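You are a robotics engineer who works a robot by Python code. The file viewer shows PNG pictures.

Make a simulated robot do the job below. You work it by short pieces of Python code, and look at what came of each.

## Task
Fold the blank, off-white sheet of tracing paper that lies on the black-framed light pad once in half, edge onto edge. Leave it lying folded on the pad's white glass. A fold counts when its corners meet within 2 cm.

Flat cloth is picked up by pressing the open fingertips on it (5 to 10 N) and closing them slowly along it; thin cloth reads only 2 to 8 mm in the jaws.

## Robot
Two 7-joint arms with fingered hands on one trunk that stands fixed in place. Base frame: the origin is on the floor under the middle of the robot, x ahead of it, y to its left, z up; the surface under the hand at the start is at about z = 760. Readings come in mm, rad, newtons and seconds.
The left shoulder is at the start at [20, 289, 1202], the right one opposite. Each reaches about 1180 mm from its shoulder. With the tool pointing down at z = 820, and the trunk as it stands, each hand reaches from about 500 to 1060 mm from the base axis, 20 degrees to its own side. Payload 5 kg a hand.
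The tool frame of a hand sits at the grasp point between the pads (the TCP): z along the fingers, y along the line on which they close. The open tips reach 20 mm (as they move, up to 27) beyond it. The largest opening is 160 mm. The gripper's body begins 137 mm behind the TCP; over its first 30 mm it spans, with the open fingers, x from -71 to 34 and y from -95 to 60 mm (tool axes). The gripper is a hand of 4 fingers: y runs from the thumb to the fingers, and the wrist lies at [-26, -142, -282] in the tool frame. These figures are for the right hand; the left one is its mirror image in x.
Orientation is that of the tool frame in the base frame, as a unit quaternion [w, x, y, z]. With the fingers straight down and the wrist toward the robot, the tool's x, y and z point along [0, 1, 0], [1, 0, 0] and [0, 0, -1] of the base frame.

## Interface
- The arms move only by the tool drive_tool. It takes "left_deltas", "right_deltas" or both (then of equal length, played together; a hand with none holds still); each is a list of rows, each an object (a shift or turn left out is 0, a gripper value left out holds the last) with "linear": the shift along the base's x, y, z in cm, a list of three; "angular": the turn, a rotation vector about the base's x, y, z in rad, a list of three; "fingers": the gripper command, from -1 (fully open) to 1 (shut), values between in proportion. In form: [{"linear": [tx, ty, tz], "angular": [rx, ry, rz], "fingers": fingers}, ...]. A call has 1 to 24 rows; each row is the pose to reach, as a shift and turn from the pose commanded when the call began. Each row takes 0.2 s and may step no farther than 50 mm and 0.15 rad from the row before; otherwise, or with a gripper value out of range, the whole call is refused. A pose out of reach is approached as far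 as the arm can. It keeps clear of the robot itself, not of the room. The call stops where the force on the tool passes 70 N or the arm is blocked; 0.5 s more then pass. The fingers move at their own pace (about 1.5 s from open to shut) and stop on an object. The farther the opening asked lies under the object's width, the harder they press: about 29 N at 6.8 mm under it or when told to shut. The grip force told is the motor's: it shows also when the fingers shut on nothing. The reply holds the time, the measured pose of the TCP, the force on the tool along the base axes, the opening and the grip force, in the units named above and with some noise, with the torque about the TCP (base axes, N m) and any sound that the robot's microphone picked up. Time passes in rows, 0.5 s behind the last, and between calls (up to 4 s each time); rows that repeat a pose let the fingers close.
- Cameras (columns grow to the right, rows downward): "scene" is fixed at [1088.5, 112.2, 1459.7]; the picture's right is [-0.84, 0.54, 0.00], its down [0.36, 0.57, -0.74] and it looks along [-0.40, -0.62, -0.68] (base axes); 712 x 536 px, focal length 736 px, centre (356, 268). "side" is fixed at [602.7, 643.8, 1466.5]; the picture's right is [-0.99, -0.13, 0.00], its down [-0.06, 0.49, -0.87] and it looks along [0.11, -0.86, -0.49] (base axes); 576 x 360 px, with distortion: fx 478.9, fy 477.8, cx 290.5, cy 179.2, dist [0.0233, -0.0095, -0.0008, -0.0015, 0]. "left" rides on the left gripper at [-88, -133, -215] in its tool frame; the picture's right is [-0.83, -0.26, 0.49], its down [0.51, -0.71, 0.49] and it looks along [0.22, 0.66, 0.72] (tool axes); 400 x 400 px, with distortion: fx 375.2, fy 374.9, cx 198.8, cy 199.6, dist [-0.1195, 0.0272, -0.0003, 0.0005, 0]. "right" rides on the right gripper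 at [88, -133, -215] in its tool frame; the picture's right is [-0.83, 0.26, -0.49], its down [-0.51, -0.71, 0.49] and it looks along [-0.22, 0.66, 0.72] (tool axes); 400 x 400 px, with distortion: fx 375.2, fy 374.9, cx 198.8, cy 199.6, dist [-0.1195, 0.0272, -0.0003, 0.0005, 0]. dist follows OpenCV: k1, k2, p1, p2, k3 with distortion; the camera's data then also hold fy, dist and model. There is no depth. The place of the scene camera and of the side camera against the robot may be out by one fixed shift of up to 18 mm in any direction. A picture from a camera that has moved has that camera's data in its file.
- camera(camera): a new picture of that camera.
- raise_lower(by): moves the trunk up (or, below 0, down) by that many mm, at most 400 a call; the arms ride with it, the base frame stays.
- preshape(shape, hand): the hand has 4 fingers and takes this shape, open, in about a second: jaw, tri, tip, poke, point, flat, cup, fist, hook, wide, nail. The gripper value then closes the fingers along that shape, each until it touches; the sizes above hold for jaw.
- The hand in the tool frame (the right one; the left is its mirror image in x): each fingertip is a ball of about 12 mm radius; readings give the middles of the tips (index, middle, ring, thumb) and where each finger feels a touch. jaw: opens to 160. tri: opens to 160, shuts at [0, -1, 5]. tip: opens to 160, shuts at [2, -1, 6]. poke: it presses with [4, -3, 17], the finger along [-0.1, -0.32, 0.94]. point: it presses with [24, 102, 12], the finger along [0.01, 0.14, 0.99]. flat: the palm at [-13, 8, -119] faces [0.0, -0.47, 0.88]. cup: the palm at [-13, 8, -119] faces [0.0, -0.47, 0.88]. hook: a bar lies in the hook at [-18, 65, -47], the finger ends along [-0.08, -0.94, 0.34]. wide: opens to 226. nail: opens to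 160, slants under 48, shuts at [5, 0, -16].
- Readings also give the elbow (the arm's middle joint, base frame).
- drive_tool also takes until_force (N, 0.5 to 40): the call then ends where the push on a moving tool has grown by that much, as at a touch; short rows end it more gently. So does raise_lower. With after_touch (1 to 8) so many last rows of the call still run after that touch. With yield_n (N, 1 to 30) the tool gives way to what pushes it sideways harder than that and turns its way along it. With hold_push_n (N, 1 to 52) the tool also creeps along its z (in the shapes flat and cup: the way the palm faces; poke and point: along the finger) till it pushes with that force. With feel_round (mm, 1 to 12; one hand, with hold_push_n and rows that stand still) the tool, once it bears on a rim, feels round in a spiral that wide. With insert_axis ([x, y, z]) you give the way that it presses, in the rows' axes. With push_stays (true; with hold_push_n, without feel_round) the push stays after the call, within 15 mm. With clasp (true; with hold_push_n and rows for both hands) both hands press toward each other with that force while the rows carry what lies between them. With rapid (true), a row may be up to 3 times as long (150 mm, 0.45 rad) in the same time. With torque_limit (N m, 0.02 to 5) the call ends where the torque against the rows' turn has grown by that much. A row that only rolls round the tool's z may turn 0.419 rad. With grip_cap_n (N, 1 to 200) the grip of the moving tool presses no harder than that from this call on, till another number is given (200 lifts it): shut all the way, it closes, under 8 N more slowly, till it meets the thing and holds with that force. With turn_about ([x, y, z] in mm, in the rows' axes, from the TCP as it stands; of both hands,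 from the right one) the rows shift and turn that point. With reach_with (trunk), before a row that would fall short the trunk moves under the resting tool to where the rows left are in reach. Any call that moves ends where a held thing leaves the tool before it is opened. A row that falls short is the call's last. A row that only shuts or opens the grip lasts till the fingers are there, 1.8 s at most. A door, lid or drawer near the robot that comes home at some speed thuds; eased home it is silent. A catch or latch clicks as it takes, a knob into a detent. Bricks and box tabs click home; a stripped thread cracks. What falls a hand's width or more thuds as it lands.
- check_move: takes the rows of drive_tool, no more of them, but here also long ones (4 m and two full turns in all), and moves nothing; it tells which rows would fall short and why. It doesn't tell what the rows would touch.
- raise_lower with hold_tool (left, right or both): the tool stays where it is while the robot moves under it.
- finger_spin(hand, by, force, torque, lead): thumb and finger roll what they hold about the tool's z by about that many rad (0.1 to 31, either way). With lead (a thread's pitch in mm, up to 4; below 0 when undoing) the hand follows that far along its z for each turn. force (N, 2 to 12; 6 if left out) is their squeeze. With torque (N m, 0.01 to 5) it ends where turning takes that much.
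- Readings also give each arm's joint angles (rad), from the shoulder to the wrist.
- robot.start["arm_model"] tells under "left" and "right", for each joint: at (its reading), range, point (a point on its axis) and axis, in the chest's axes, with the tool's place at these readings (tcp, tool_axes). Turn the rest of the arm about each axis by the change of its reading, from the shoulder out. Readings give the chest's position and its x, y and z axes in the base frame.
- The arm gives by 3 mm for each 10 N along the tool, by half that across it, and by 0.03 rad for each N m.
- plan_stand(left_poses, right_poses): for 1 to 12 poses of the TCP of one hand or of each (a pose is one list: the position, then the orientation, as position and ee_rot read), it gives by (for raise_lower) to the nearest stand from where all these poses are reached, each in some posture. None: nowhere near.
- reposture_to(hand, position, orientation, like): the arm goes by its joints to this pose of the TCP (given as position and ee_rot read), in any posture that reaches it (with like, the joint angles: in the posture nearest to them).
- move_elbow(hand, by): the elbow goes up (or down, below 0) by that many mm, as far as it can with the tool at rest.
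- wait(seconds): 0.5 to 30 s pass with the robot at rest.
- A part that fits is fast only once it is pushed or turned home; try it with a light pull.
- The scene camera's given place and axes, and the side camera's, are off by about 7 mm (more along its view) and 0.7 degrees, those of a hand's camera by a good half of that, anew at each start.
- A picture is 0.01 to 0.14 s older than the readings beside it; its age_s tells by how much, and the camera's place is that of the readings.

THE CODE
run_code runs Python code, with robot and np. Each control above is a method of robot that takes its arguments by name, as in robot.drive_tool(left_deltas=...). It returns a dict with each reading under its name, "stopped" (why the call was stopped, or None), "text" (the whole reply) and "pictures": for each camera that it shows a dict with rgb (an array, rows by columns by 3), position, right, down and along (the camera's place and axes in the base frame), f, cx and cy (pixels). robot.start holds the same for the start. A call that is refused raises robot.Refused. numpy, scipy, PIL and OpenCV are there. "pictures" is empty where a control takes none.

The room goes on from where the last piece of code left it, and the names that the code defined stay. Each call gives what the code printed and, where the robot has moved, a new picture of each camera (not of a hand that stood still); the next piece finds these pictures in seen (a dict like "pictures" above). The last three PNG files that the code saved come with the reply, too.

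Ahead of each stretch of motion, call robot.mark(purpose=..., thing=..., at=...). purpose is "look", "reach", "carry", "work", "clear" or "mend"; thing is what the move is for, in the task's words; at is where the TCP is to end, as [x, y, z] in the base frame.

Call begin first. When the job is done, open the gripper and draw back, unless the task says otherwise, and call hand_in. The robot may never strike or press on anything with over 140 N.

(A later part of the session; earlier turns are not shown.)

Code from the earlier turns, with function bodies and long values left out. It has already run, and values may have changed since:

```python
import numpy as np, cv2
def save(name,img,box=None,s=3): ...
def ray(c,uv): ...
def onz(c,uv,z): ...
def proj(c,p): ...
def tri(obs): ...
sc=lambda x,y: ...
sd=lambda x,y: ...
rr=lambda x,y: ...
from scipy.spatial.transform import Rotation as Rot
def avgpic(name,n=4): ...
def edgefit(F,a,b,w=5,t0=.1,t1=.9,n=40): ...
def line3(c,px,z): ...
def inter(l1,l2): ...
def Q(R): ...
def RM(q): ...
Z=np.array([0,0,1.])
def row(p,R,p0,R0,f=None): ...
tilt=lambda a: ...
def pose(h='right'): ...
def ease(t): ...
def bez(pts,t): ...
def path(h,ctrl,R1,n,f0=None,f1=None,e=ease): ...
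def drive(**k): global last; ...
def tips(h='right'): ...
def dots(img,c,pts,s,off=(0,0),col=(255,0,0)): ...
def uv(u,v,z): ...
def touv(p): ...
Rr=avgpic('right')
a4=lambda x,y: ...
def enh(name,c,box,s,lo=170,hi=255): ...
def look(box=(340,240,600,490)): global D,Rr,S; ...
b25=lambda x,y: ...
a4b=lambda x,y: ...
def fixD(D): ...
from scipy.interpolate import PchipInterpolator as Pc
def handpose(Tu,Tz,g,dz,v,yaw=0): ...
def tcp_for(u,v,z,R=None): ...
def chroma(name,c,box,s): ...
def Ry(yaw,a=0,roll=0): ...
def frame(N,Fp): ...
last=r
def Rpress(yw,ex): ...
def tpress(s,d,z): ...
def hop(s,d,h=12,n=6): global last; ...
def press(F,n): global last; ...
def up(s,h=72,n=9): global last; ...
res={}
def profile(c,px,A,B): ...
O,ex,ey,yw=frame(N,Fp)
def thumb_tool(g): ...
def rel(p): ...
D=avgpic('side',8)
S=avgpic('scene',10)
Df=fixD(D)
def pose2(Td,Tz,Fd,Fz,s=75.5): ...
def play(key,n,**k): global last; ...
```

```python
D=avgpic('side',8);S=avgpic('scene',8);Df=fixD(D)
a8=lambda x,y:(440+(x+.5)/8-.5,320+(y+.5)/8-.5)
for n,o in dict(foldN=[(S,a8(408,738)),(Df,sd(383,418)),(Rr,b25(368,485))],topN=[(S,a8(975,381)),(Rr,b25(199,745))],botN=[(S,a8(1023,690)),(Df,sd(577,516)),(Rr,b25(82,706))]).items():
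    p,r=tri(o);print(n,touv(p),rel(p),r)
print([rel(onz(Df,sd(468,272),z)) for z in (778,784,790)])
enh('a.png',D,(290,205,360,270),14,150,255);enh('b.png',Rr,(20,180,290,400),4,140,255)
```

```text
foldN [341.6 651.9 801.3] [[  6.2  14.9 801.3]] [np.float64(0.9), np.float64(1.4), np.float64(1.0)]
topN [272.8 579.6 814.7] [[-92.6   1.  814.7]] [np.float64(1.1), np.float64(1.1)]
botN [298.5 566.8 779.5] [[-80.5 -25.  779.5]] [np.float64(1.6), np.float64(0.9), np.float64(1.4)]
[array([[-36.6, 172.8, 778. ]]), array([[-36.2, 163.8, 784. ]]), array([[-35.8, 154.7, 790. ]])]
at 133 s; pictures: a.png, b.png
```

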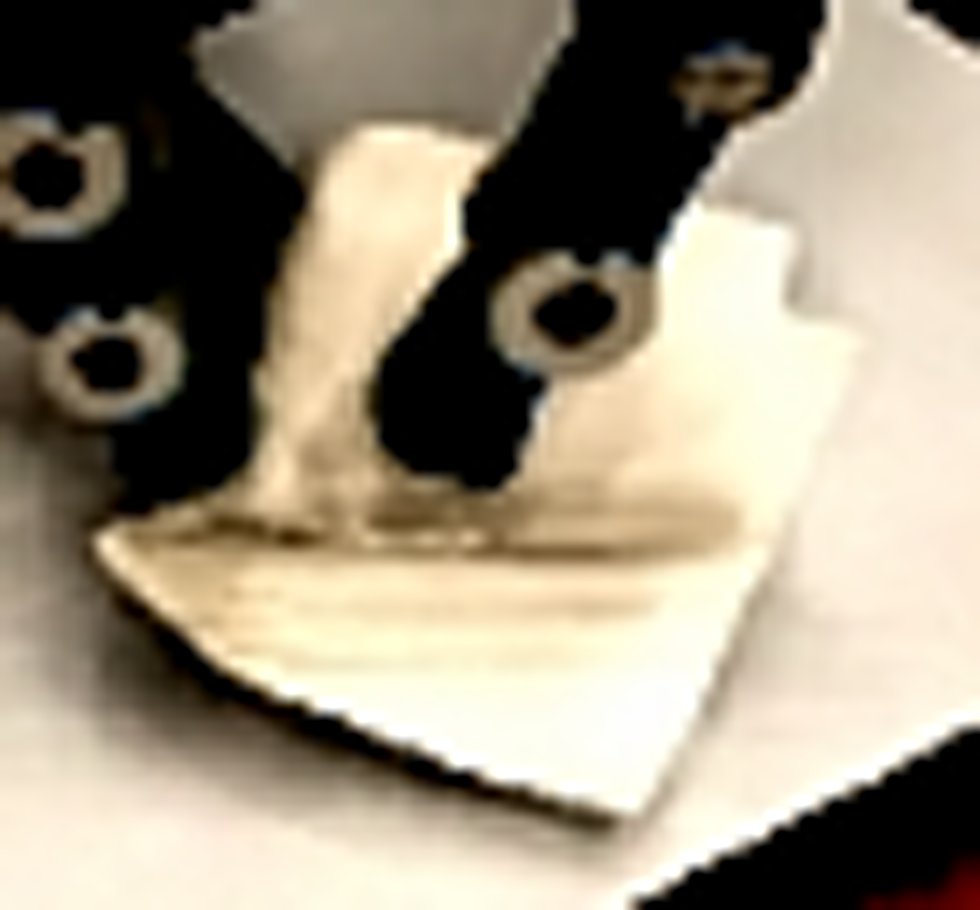

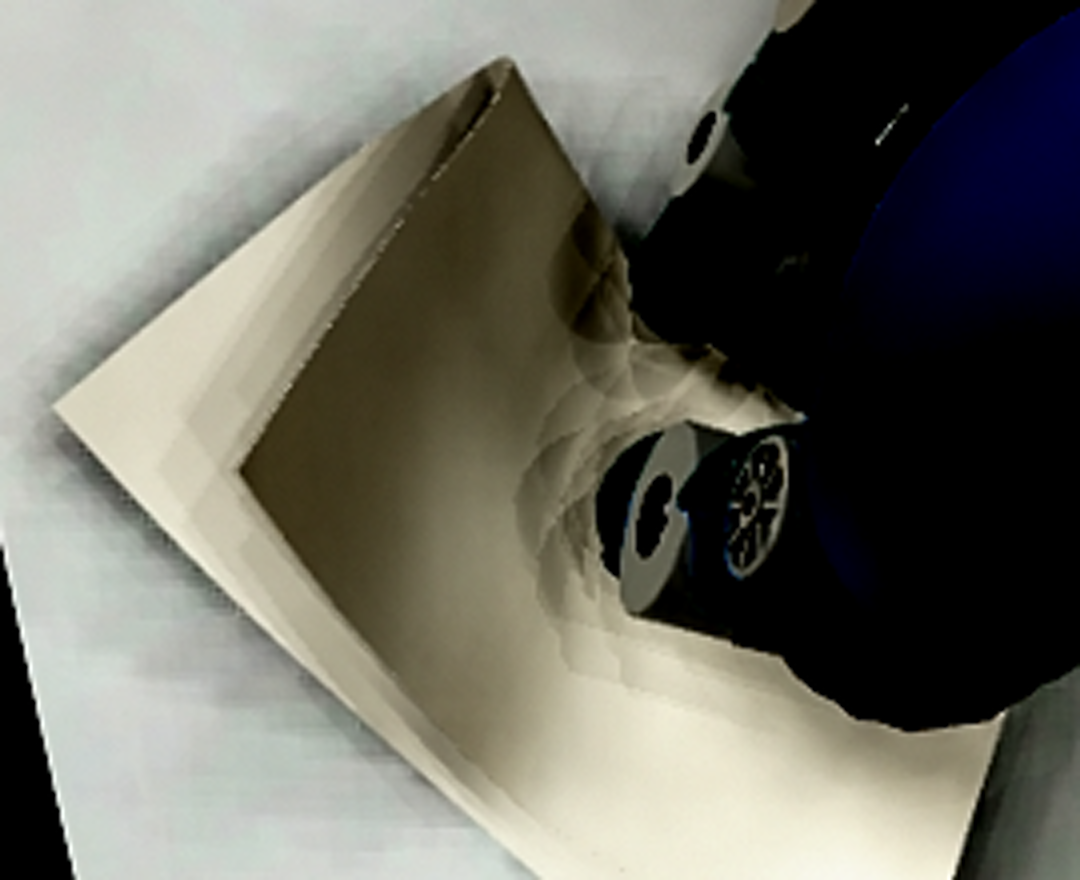

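```python
p0,R0_=pose();tg=p0+Z*85+ex*22
robot.mark(purpose='clear',thing='fold of the tracing paper',at=tg.tolist())
drive(right_deltas=path('right',[p0+Z*35+ex*3,p0+Z*65+ex*20,tg],R0_,11,1-27/80,1-40/80))
print(rel(tips()))
look()
```

```text
t: 135.9
left_position: [792.2, 78.9, 1006.3]
left_ee_rot: [-0.002, 0.707, 0.707, -0.001]
left_wrist_force: [-0.3, -0.4, -0.3]
left_ft_torque: [0.01, -0.01, -0.01]
left_finger_gap: 159.7
left_gripper_force: 0.0
left_shape: jaw
left_fingertips: [[-10.3, 91.9, 5.2], [18.6, 92.8, 6.5], [48.4, 92.7, 0.0], [-0.3, -93.1, 3.1]]
left_joint angles: [2.283, 0.291, 0.799, 1.665, 1.538, 0.81, -1.772]
left_elbow: [362.6, 391.9, 1467.7]
right_position: [693.4, -280.0, 878.2]
right_ee_rot: [0.016, 0.677, 0.735, 0.026]
right_wrist_force: [-0.4, -0.7, 0.4]
right_ft_torque: [0.0, 0.01, 0.01]
right_finger_gap: 37.7
right_gripper_force: 0.0
right_shape: jaw
right_fingertips: [[11.4, 31.8, 6.8], [-20.1, 31.6, 7.0], [-48.0, 33.1, 0.3], [-2.0, -33.0, 4.8]]
right_joint angles: [2.398, 0.585, 0.346, 2.1, -2.402, -0.529, 1.878]
right_elbow: [302.1, -525.2, 1460.0]
right joints allow a turn about the tool's z of: [3.491, -3.491]
trunk travel left (down, up): [-204.0, 486.0]
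chest position: [32.8, -0.9, 1205.2]
chest axes: [[0.9996, 0.0, -0.0272], [0.0, 1.0, 0.0013], [0.0272, -0.0013, 0.9996]]
[[ 22.7  63.7 873.5]
 [ 21.5  95.2 872.9]
 [ 21.7 123.1 879.3]
 [-42.5  74.9 871.4]]
at 136 s; pictures: scene, right, side, a.png, b.png, c.png
```

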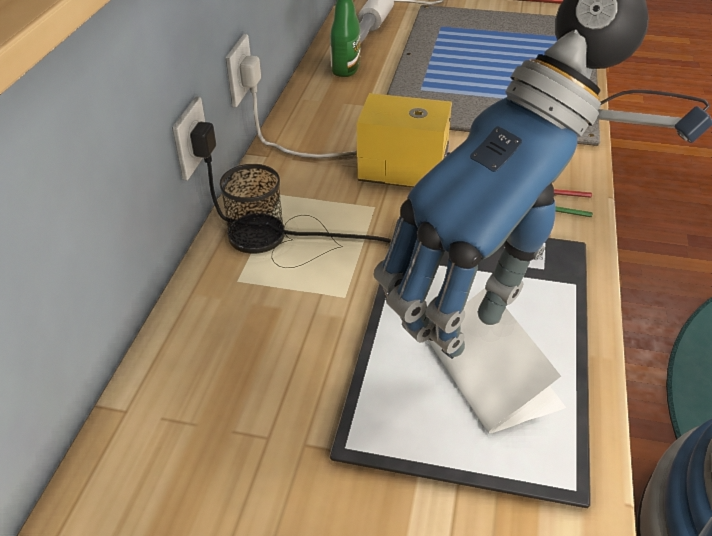

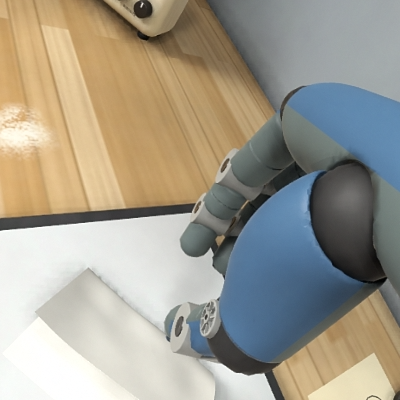

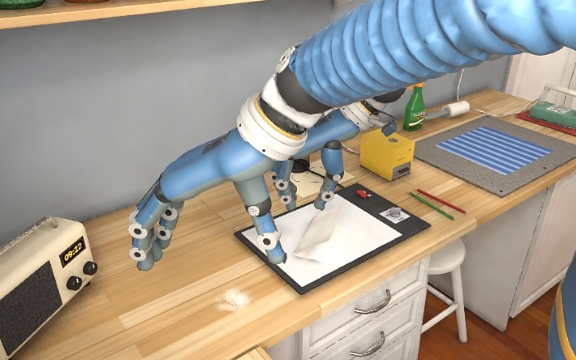

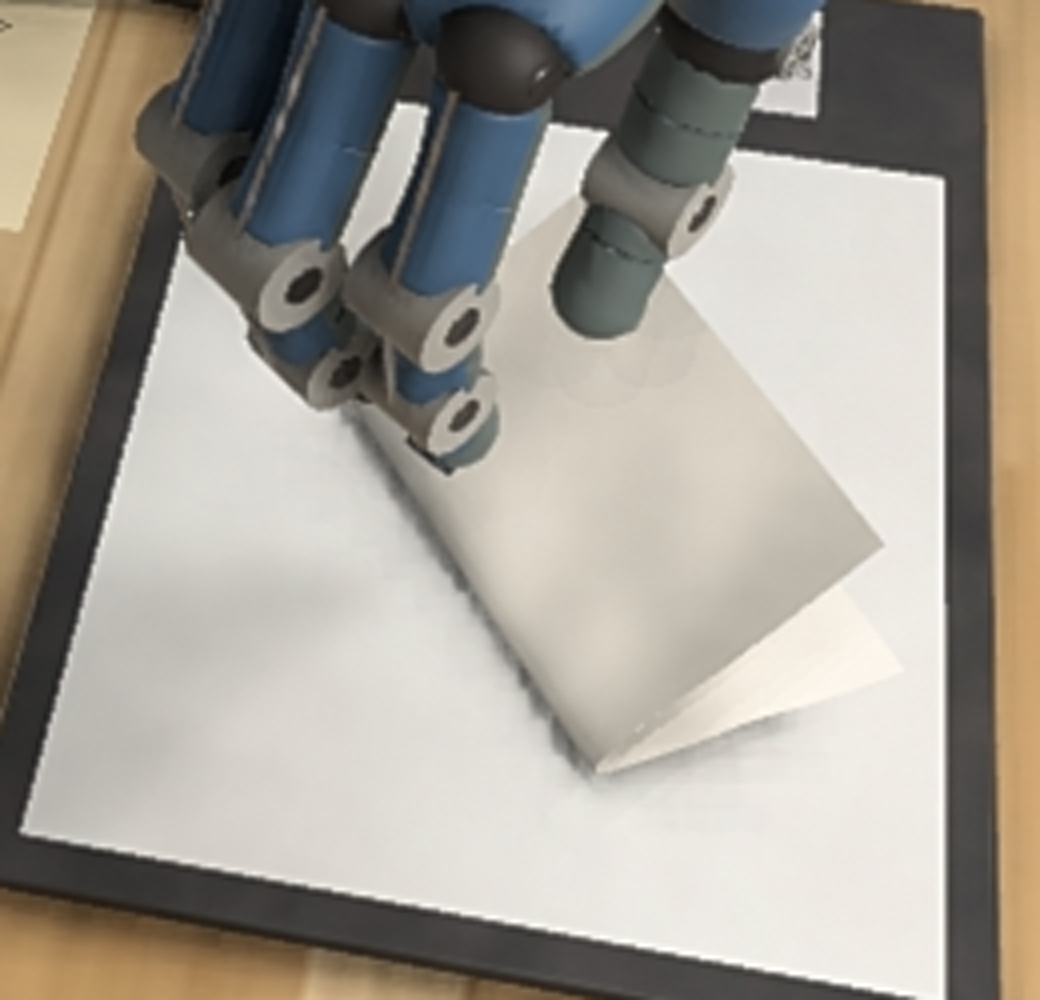

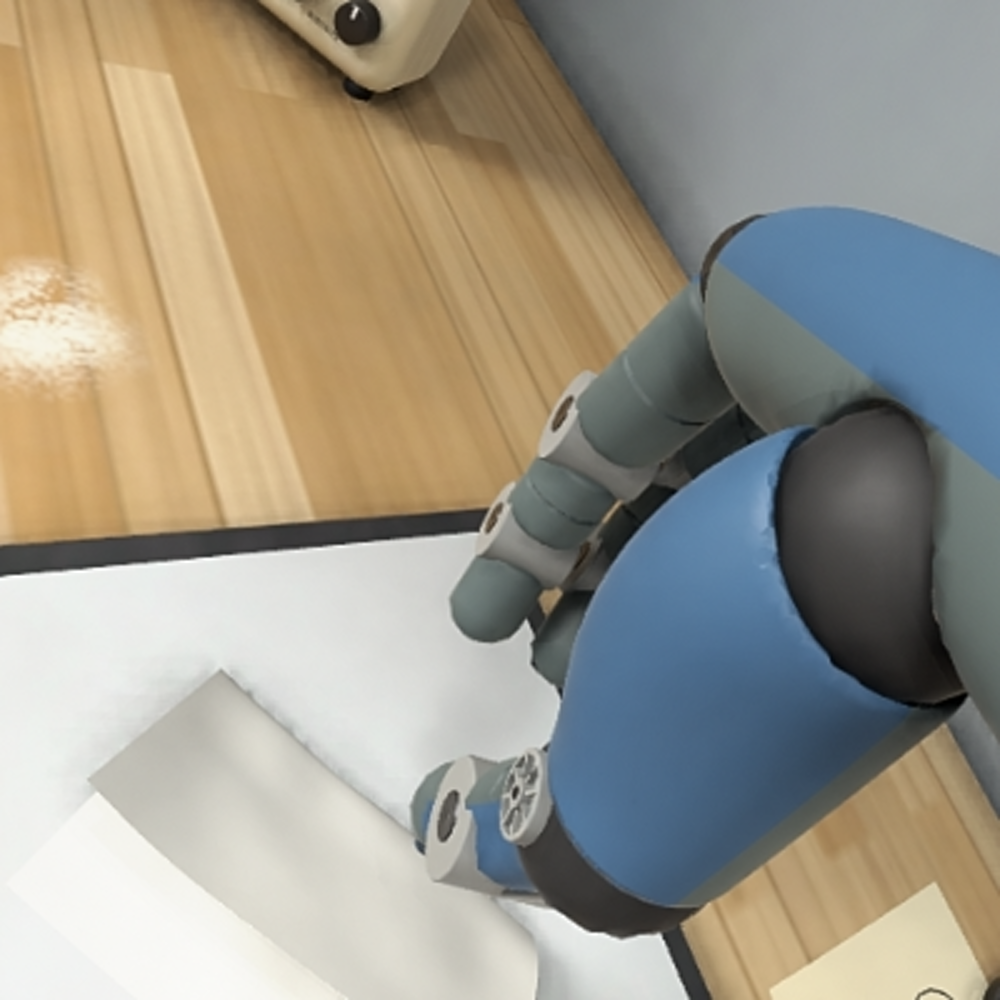

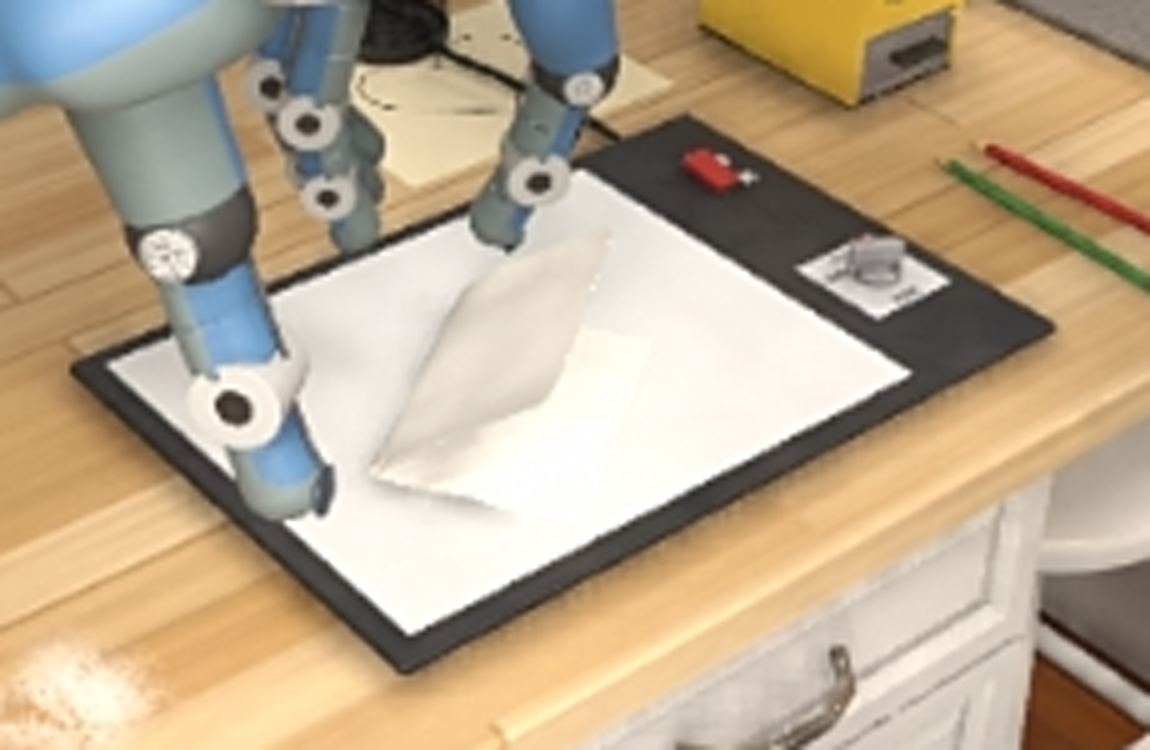

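```python
import inspect
look()
```

```text
at 136 s; pictures: a.png, b.png, c.png
```

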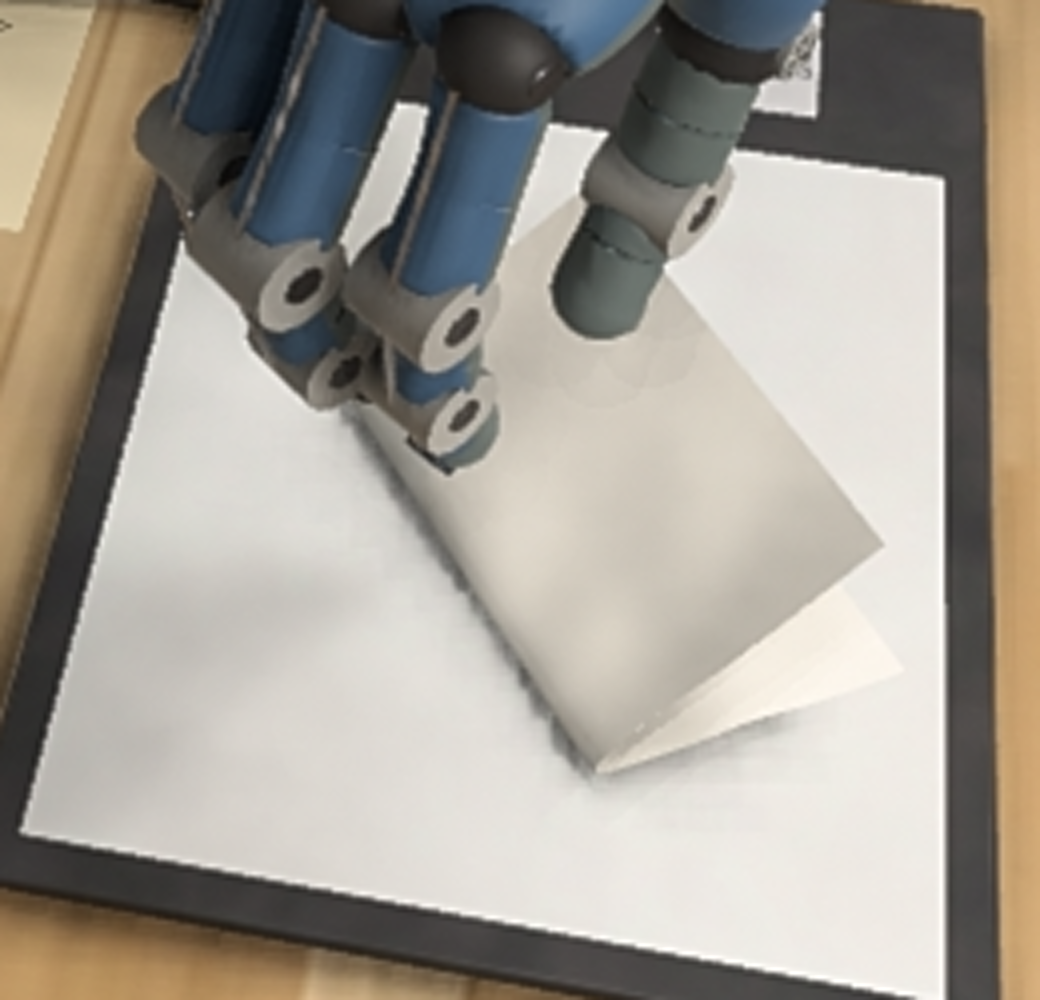

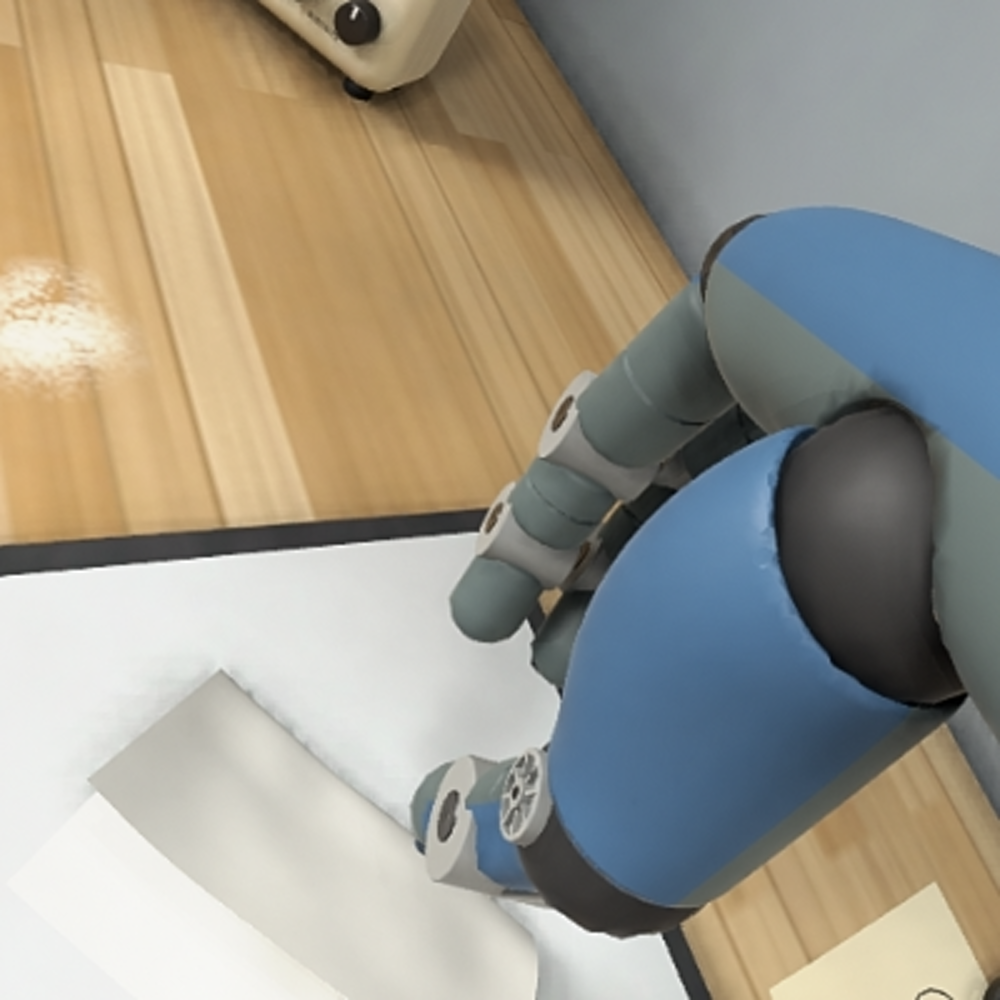

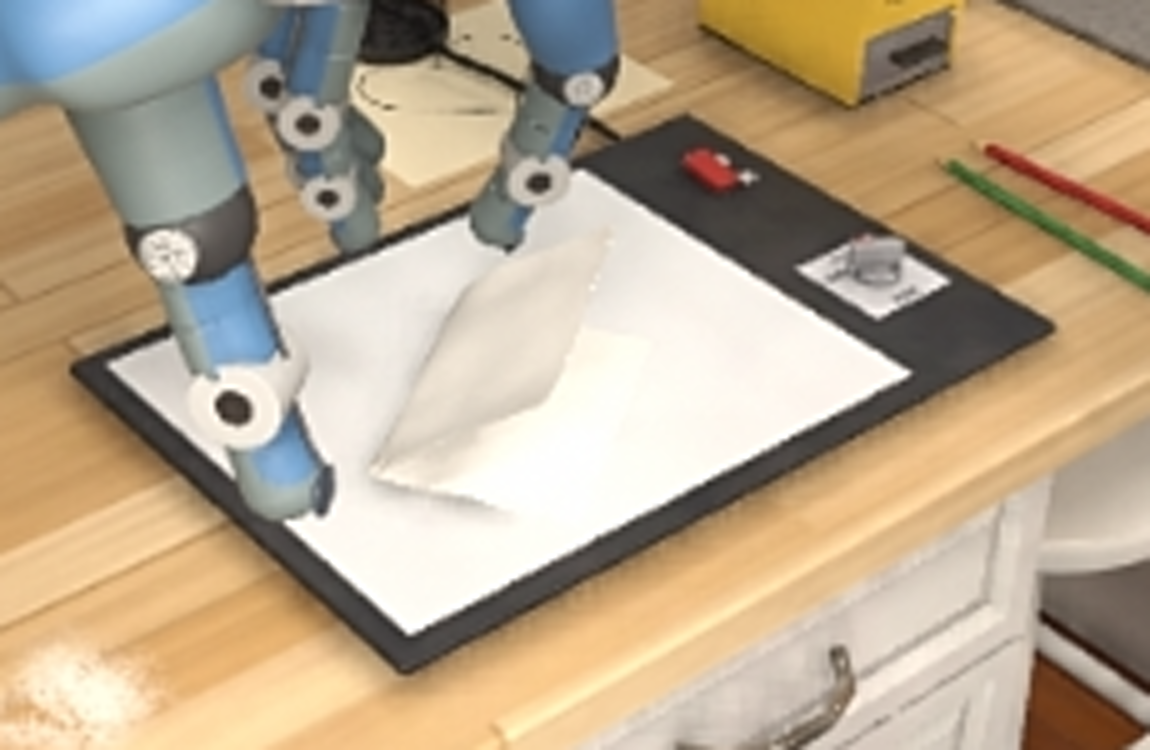

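```python
Df=fixD(D)
fN=tri([(S,a4(597,773)),(Rr,b25(221,669)),(Df,sd(369,470))]);print('foldN',fN,touv(fN[0]))
tN=tri([(S,a4(884,545)),(Rr,b25(88,779)),(Df,sd(545,398))]);print('topN',tN,touv(tN[0]))
bN=tri([(S,a4(905,668)),(Rr,b25(8,884))]);print('botN',bN,touv(bN[0]))
print('gap',np.linalg.norm(tN[0]-bN[0]),np.linalg.norm(tN[0]-fN[0]),np.linalg.norm(bN[0]-fN[0]))
print('botF',touv(onz(Df,sd(652,340),773)))
for z in (800,820,840,850): print('topF',z,touv(onz(Df,sd(612,228),z)))
for z in (773,785,800): print('foldF',z,touv(onz(Df,sd(470,285),z)))
print(last['text'])
```

```text
foldN (array([ 708.9, -210.5,  778.5]), [np.float64(1.3), np.float64(1.0), np.float64(0.4)]) [352.4 650.1 778.5]
topN (array([ 629.6, -196.7,  837.7]), [np.float64(1.0), np.float64(1.1), np.float64(0.1)]) [306.1 584.3 837.7]
botN (array([ 612.1, -191.6,  777.2]), [np.float64(1.9), np.float64(1.9)]) [297.3 568.3 777.2]
gap 63.218796339128254 99.82305664310148 98.67981551605897
botF [171.8 651.5 773. ]
topF 800 [146.4 709.9 800. ]
topF 820 [168.7 687.6 820. ]
topF 840 [191.  665.2 840. ]
topF 850 [202.1 654.  850. ]
foldF 773 [212.1 744.7 773. ]
foldF 785 [223.8 731.2 785. ]
foldF 800 [238.4 714.4 800. ]
t: 135.9
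left_position: [792.2, 78.9, 1006.3]
left_ee_rot: [-0.002, 0.707, 0.707, -0.001]
left_wrist_force: [-0.3, -0.4, -0.3]
left_ft_torque: [0.01, -0.01, -0.01]
left_finger_gap: 159.7
left_gripper_force: 0.0
left_shape: jaw
left_fingertips: [[-10.3, 91.9, 5.2], [18.6, 92.8, 6.5], [48.4, 92.7, 0.0], [-0.3, -93.1, 3.1]]
left_joint angles: [2.283, 0.291, 0.799, 1.665, 1.538, 0.81, -1.772]
left_elbow: [362.6, 391.9, 1467.7]
right_position: [693.4, -280.0, 878.2]
right_ee_rot: [0.016, 0.677, 0.735, 0.026]
right_wrist_force: [-0.4, -0.7, 0.4]
right_ft_torque: [0.0, 0.01, 0.01]
right_finger_gap: 37.7
right_gripper_force: 0.0
right_shape: jaw
right_fingertips: [[11.4, 31.8, 6.8], [-20.1, 31.6, 7.0], [-48.0, 33.1, 0.3], [-2.0, -33.0, 4.8]]
right_joint angles: [2.398, 0.585, 0.346, 2.1, -2.402, -0.529, 1.878]
right_elbow: [302.1, -525.2, 1460.0]
right joints allow a turn about the tool's z of: [3.491, -3.491]
trunk travel left (down, up): [-204.0, 486.0]
chest position: [32.8, -0.9, 1205.2]
chest axes: [[0.9996, 0.0, -0.0272], [0.0, 1.0, 0.0013], [0.0272, -0.0013, 0.9996]]
at 136 s; pictures: none, as the robot has not moved
```

```python
from PIL import Image
def crop(c,box,k,lo=120,hi=255,name='a.png'):
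    im=c['rgb'][box[1]:box[3],box[0]:box[2]].astype(np.float32)
    im=cv2.resize(im,None,fx=k,fy=k,interpolation=cv2.INTER_CUBIC)
    im=np.clip((im-lo)/(hi-lo),0,1)*255
    Image.fromarray(im.astype(np.uint8)).save(name);return im
crop(S,(415,280,580,445),6.5,150,250,'a.png')
crop(Rr,(0,250,230,400),5,150,255,'b.png')
crop(D,(280,195,360,275),12,170,255,'c.png');
```

```text
at 136 s; pictures: a.png, b.png, c.png
```

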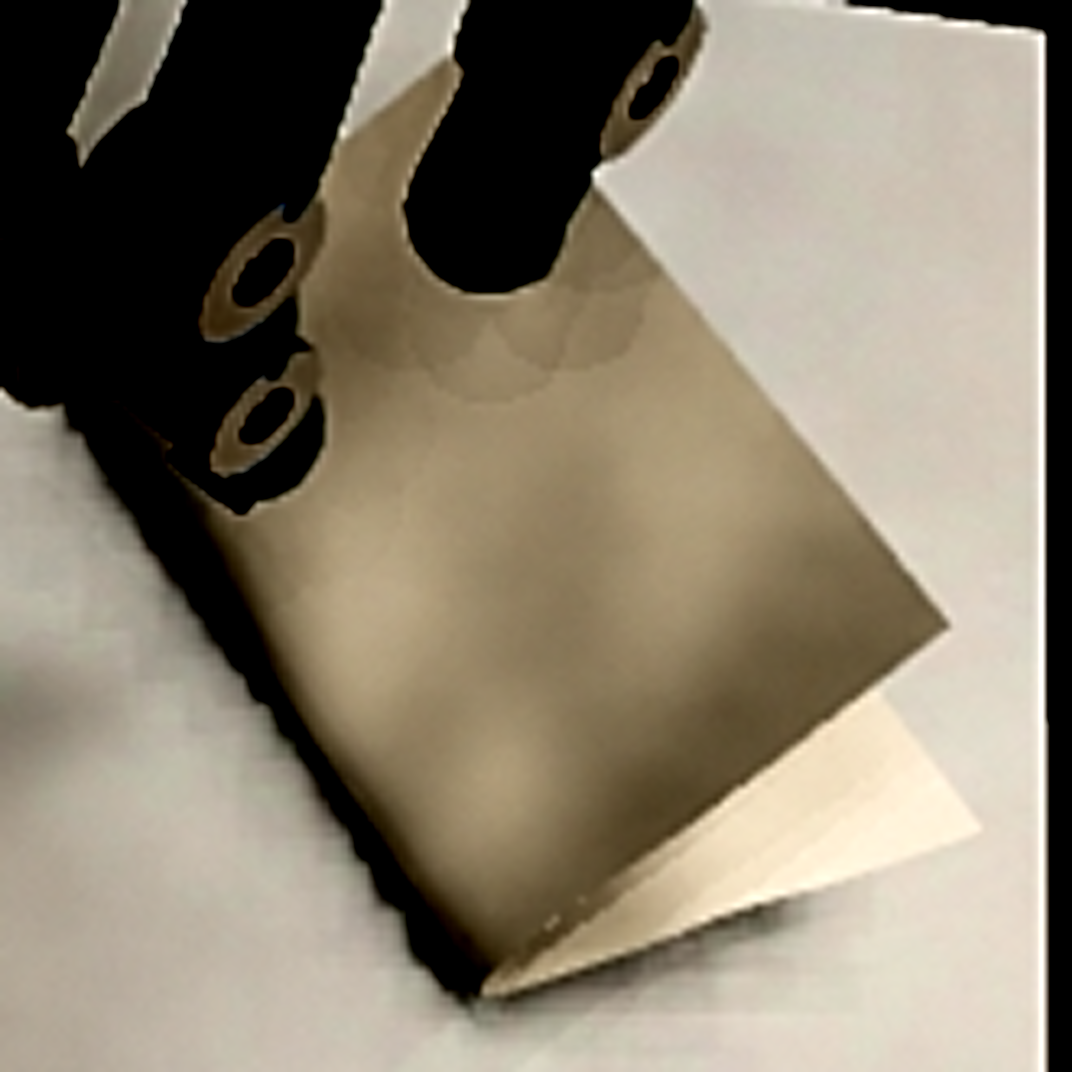

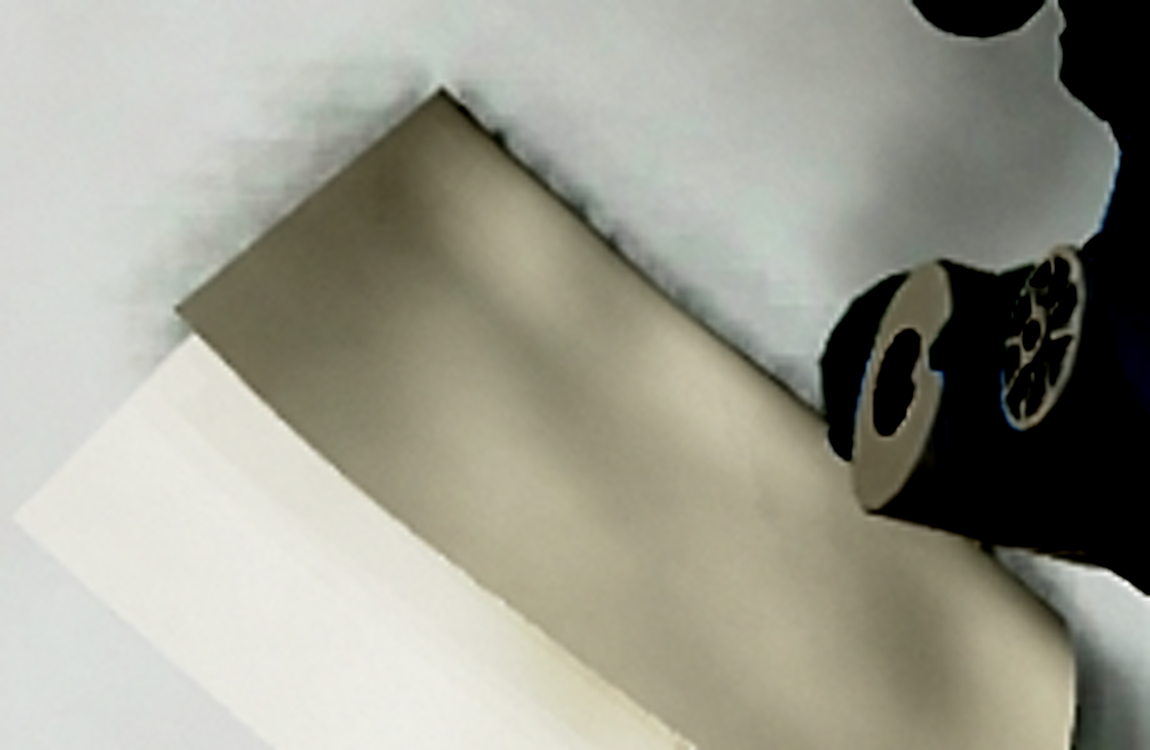

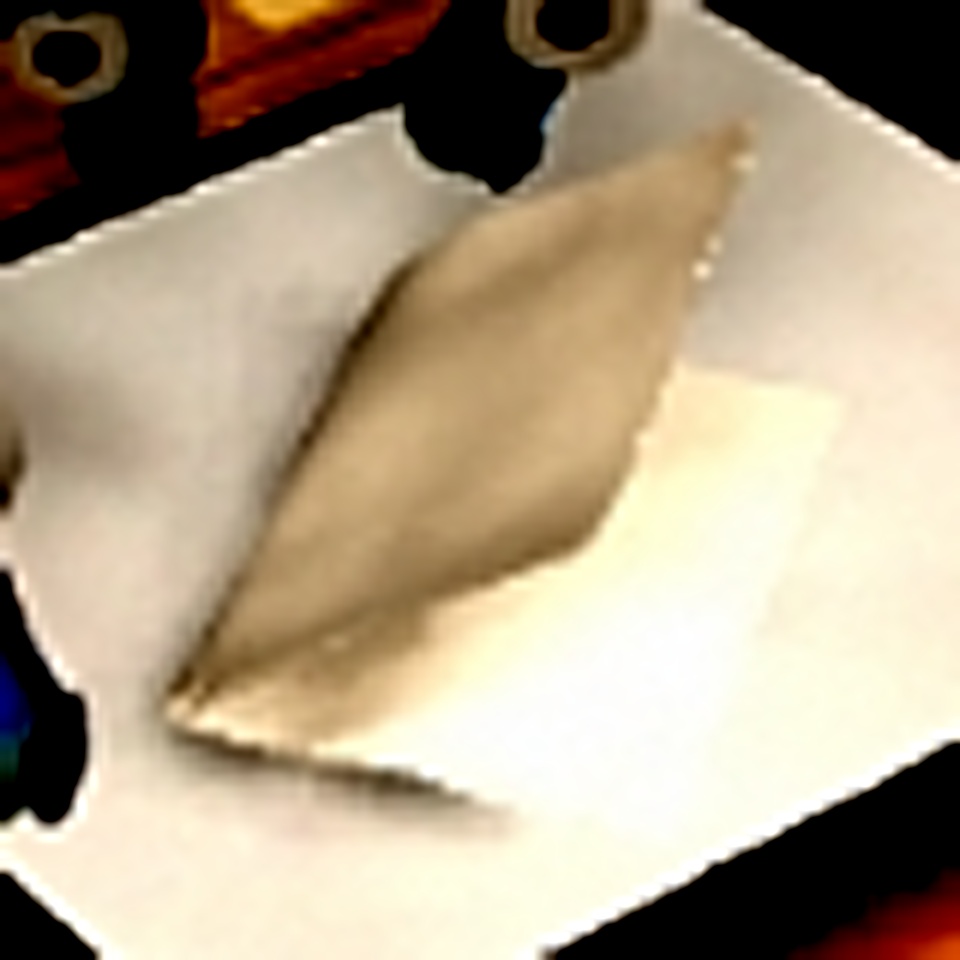

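```python
sc=lambda x,y:(415+(x+.5)/6.5-.5,280+(y+.5)/6.5-.5)
G=S['rgb'].mean(2);Cc=S['rgb'][...,0]-S['rgb'][...,2]
pt=edgefit(G,sc(487,992),sc(950,626),w=3,t0=.12,t1=.95,n=14)
pb=edgefit(G,sc(487,996),sc(982,828),w=3,t0=.08,t1=.6,n=9)
pb2=edgefit(Cc,sc(487,996),sc(982,828),w=3,t0=.08,t1=.95,n=14)
np.set_printoptions(precision=1,suppress=True)
print(profile(S,pt,fN[0],tN[0]).T)
print(profile(S,pb,fN[0],bN[0]).T)
print(profile(S,pb2,fN[0],bN[0]).T)
# crease in hand and scene pictures
hb=lambda x,y:((x+.5)/5-.5,250+(y+.5)/5-.5)
for q in [(442,88),(520,160),(600,232),(670,297),(750,362),(825,415),(990,553),(1066,622)]:
    print('hand',touv(onz(Rr,hb(*q),774)),touv(onz(Rr,hb(*q),780)))
for q in [(480,992),(420,895),(360,805),(300,715),(250,610),(200,510),(80,400)]:
    print('scene',touv(onz(S,sc(*q),774)),touv(onz(S,sc(*q),780)))
crop(S,(415,300,520,445),7,90,230,'a.png');
crop(Rr,(100,280,240,400),8,120,235,'b.png');
```

```text
[[ 12.4  17.8  23.4  26.2  31.1  36.7  41.9  47.2  52.5  57.6  62.8  67.9
   73.   78.1]
 [782.9 786.5 789.5 797.7 801.9 804.8 808.4 811.8 815.3 819.  822.6 826.2
  829.8 833.4]]
[[  9.8  16.5  22.8  29.2  35.4  41.6  47.7  54.2  60.9]
 [775.6 774.3 774.1 773.9 774.3 774.6 775.2 775.  774.4]]
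[[ 10.3  16.7  23.2  29.7  36.3  42.7  49.1  55.7  62.5  69.7  76.4  82.8
   89.8  96.5]
 [774.  774.1 774.2 773.9 773.8 774.3 774.6 774.7 774.1 772.7 772.7 773.5
  773.  773. ]]
hand [353.9 652.8 774. ] [351.6 650.4 780. ]
hand [337.7 663.2 774. ] [335.8 660.7 780. ]
hand [321.5 674.  774. ] [319.9 671.2 780. ]
hand [306.9 683.2 774. ] [305.5 680.3 780. ]
hand [291.7 694.3 774. ] [290.6 691.1 780. ]
hand [278.7 705.2 774. ] [277.9 701.9 780. ]
hand [245.7 728.  774. ] [245.5 724.2 780. ]
hand [229.3 738.1 774. ] [229.4 734.1 780. ]
scene [349.4 649.5 774. ] [353.8 649.8 780. ]
scene [331.5 661.4 774. ] [336.  661.6 780. ]
scene [314.4 673.5 774. ] [319.1 673.7 780. ]
scene [296.7 686.1 774. ] [301.6 686.1 780. ]
scene [274.5 697.8 774. ] [279.6 697.7 780. ]
scene [252.6 709.8 774. ] [257.9 709.6 780. ]
scene [230.2 735.7 774. ] [235.6 735.3 780. ]
at 136 s; pictures: a.png, b.png
```

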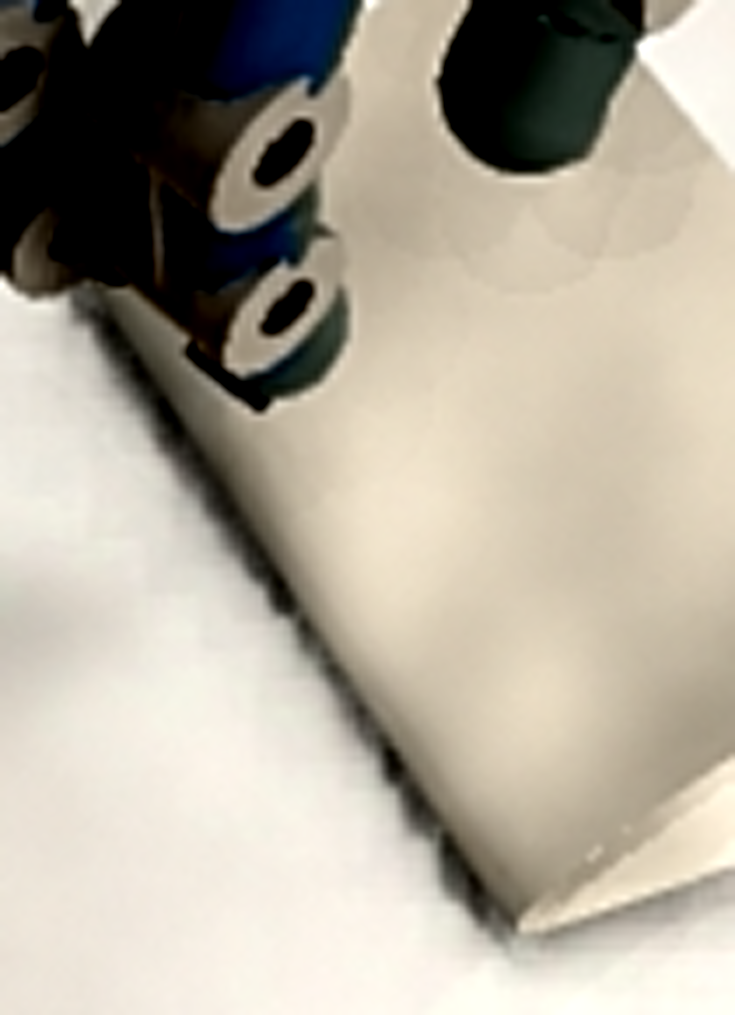

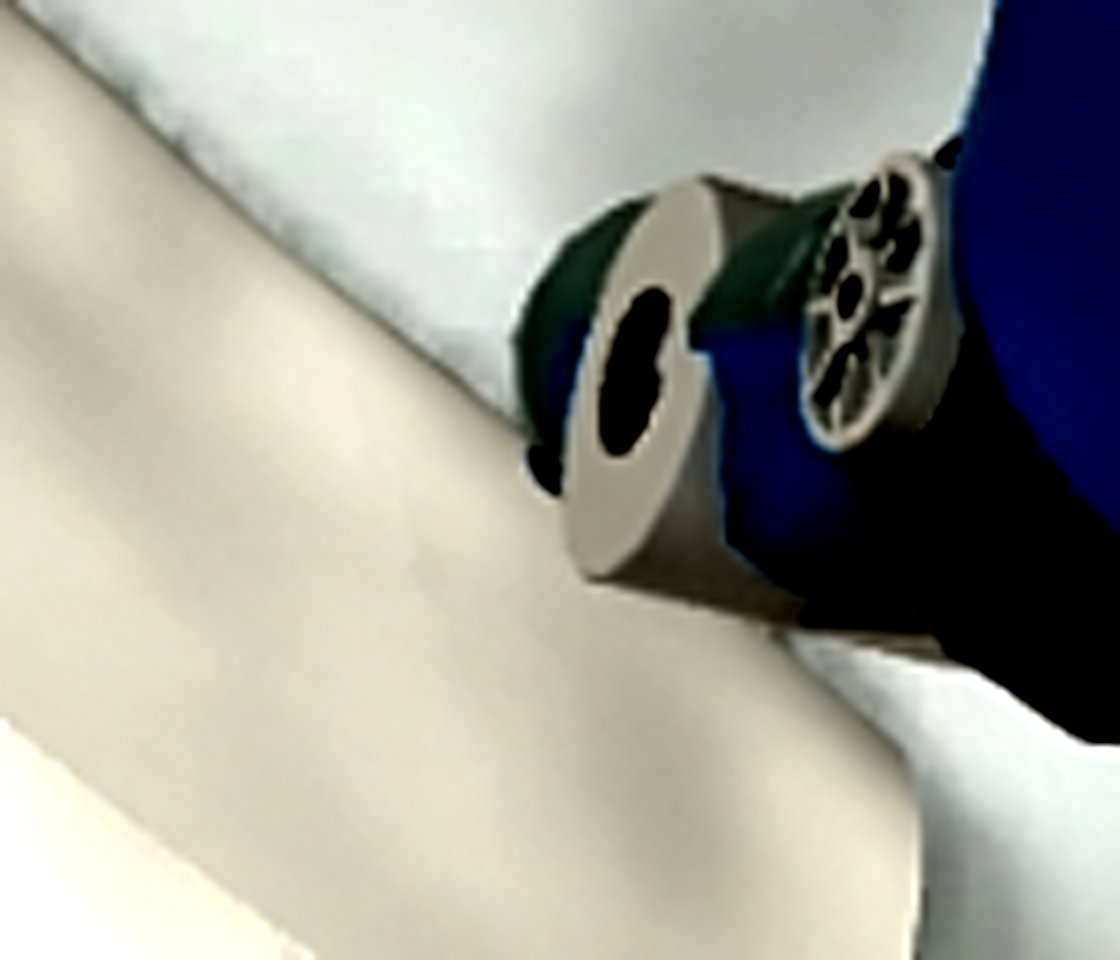

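```python
O,ex,ey,yw=frame((352,651),(229.5,737.3));print(yw,ex,ey)
T=rel(tips());print(T)
k0=[T[3,0],T[3,2],T[:2,0].mean(),T[:2,2].mean()]
key=[k0,(-45,838,11,834),(-51,817,11,813),(-56.5,802,11,798),(-60,793,11,790)]
p,R,g=pose2(*key[0]);print(p-pose()[0],np.degrees(Rot.from_matrix(R@pose()[1].T).as_rotvec()),g)
```

```text
-144.83569516005178 [ 1.  -0.2  0. ] [-0.2 -1.   0. ]
[[ 24.4  51.1 873.5]
 [ 32.1  81.6 872.9]
 [ 40.2 108.4 879.3]
 [-35.   80.3 871.4]]
[-0.7 -6.4 -0.4] [ -0.2   0.3 -16.6] 37.751650554089686
at 136 s; pictures: none, as the robot has not moved
```

```python
def play2(key,n,purpose='work',s=75.5,**k):
    global last
    key=np.array(key,float);f=Pc(np.linspace(0,1,len(key)),key);p0,R0_=pose();rows=[]
    pa,Ra,ga=pose2(*key[0],s=s);dp=p0-pa;dr=Rot.from_matrix(R0_@Ra.T).as_rotvec()
    w_end=1/(len(key)-1)
    for i in range(1,n+1):
        t=.6*i/n+.4*ease(i/n);p,R,g=pose2(*f(t),s=s);w=1-ease(min(1,t/(w_end*1.3)))
        # keep the thumb on its path while the start offset fades
        R2=Rot.from_rotvec(dr*w).as_matrix()@R;p2=p+dp*w
        rows.append(row(p2,R2,p0,R0_,1-g/80))
    robot.mark(purpose=purpose,thing='fold of the tracing paper',at=p2.tolist())
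    last=robot.drive_tool(right_deltas=rows,**k)
    print(last['stopped'],last['t'],last['right_wrist_force'],last['right_ft_torque'],last['right_finger_gap'],last['right_gripper_force'],last.get('right_touch'));print(rel(tips()))
play2(key,16,grip_cap_n=25)
look()
```

```text
None 139.4 [-0.3, -0.3, 0.0] [0.0, -0.01, 0.01] 45.1 0.1 None
[[ 11.1  69.3 790.1]
 [ 10.3 100.1 789.4]
 [  9.4 129.3 795. ]
 [-59.8  77.8 793.9]]
at 139 s; pictures: scene, right, side, a.png, b.png, c.png
```

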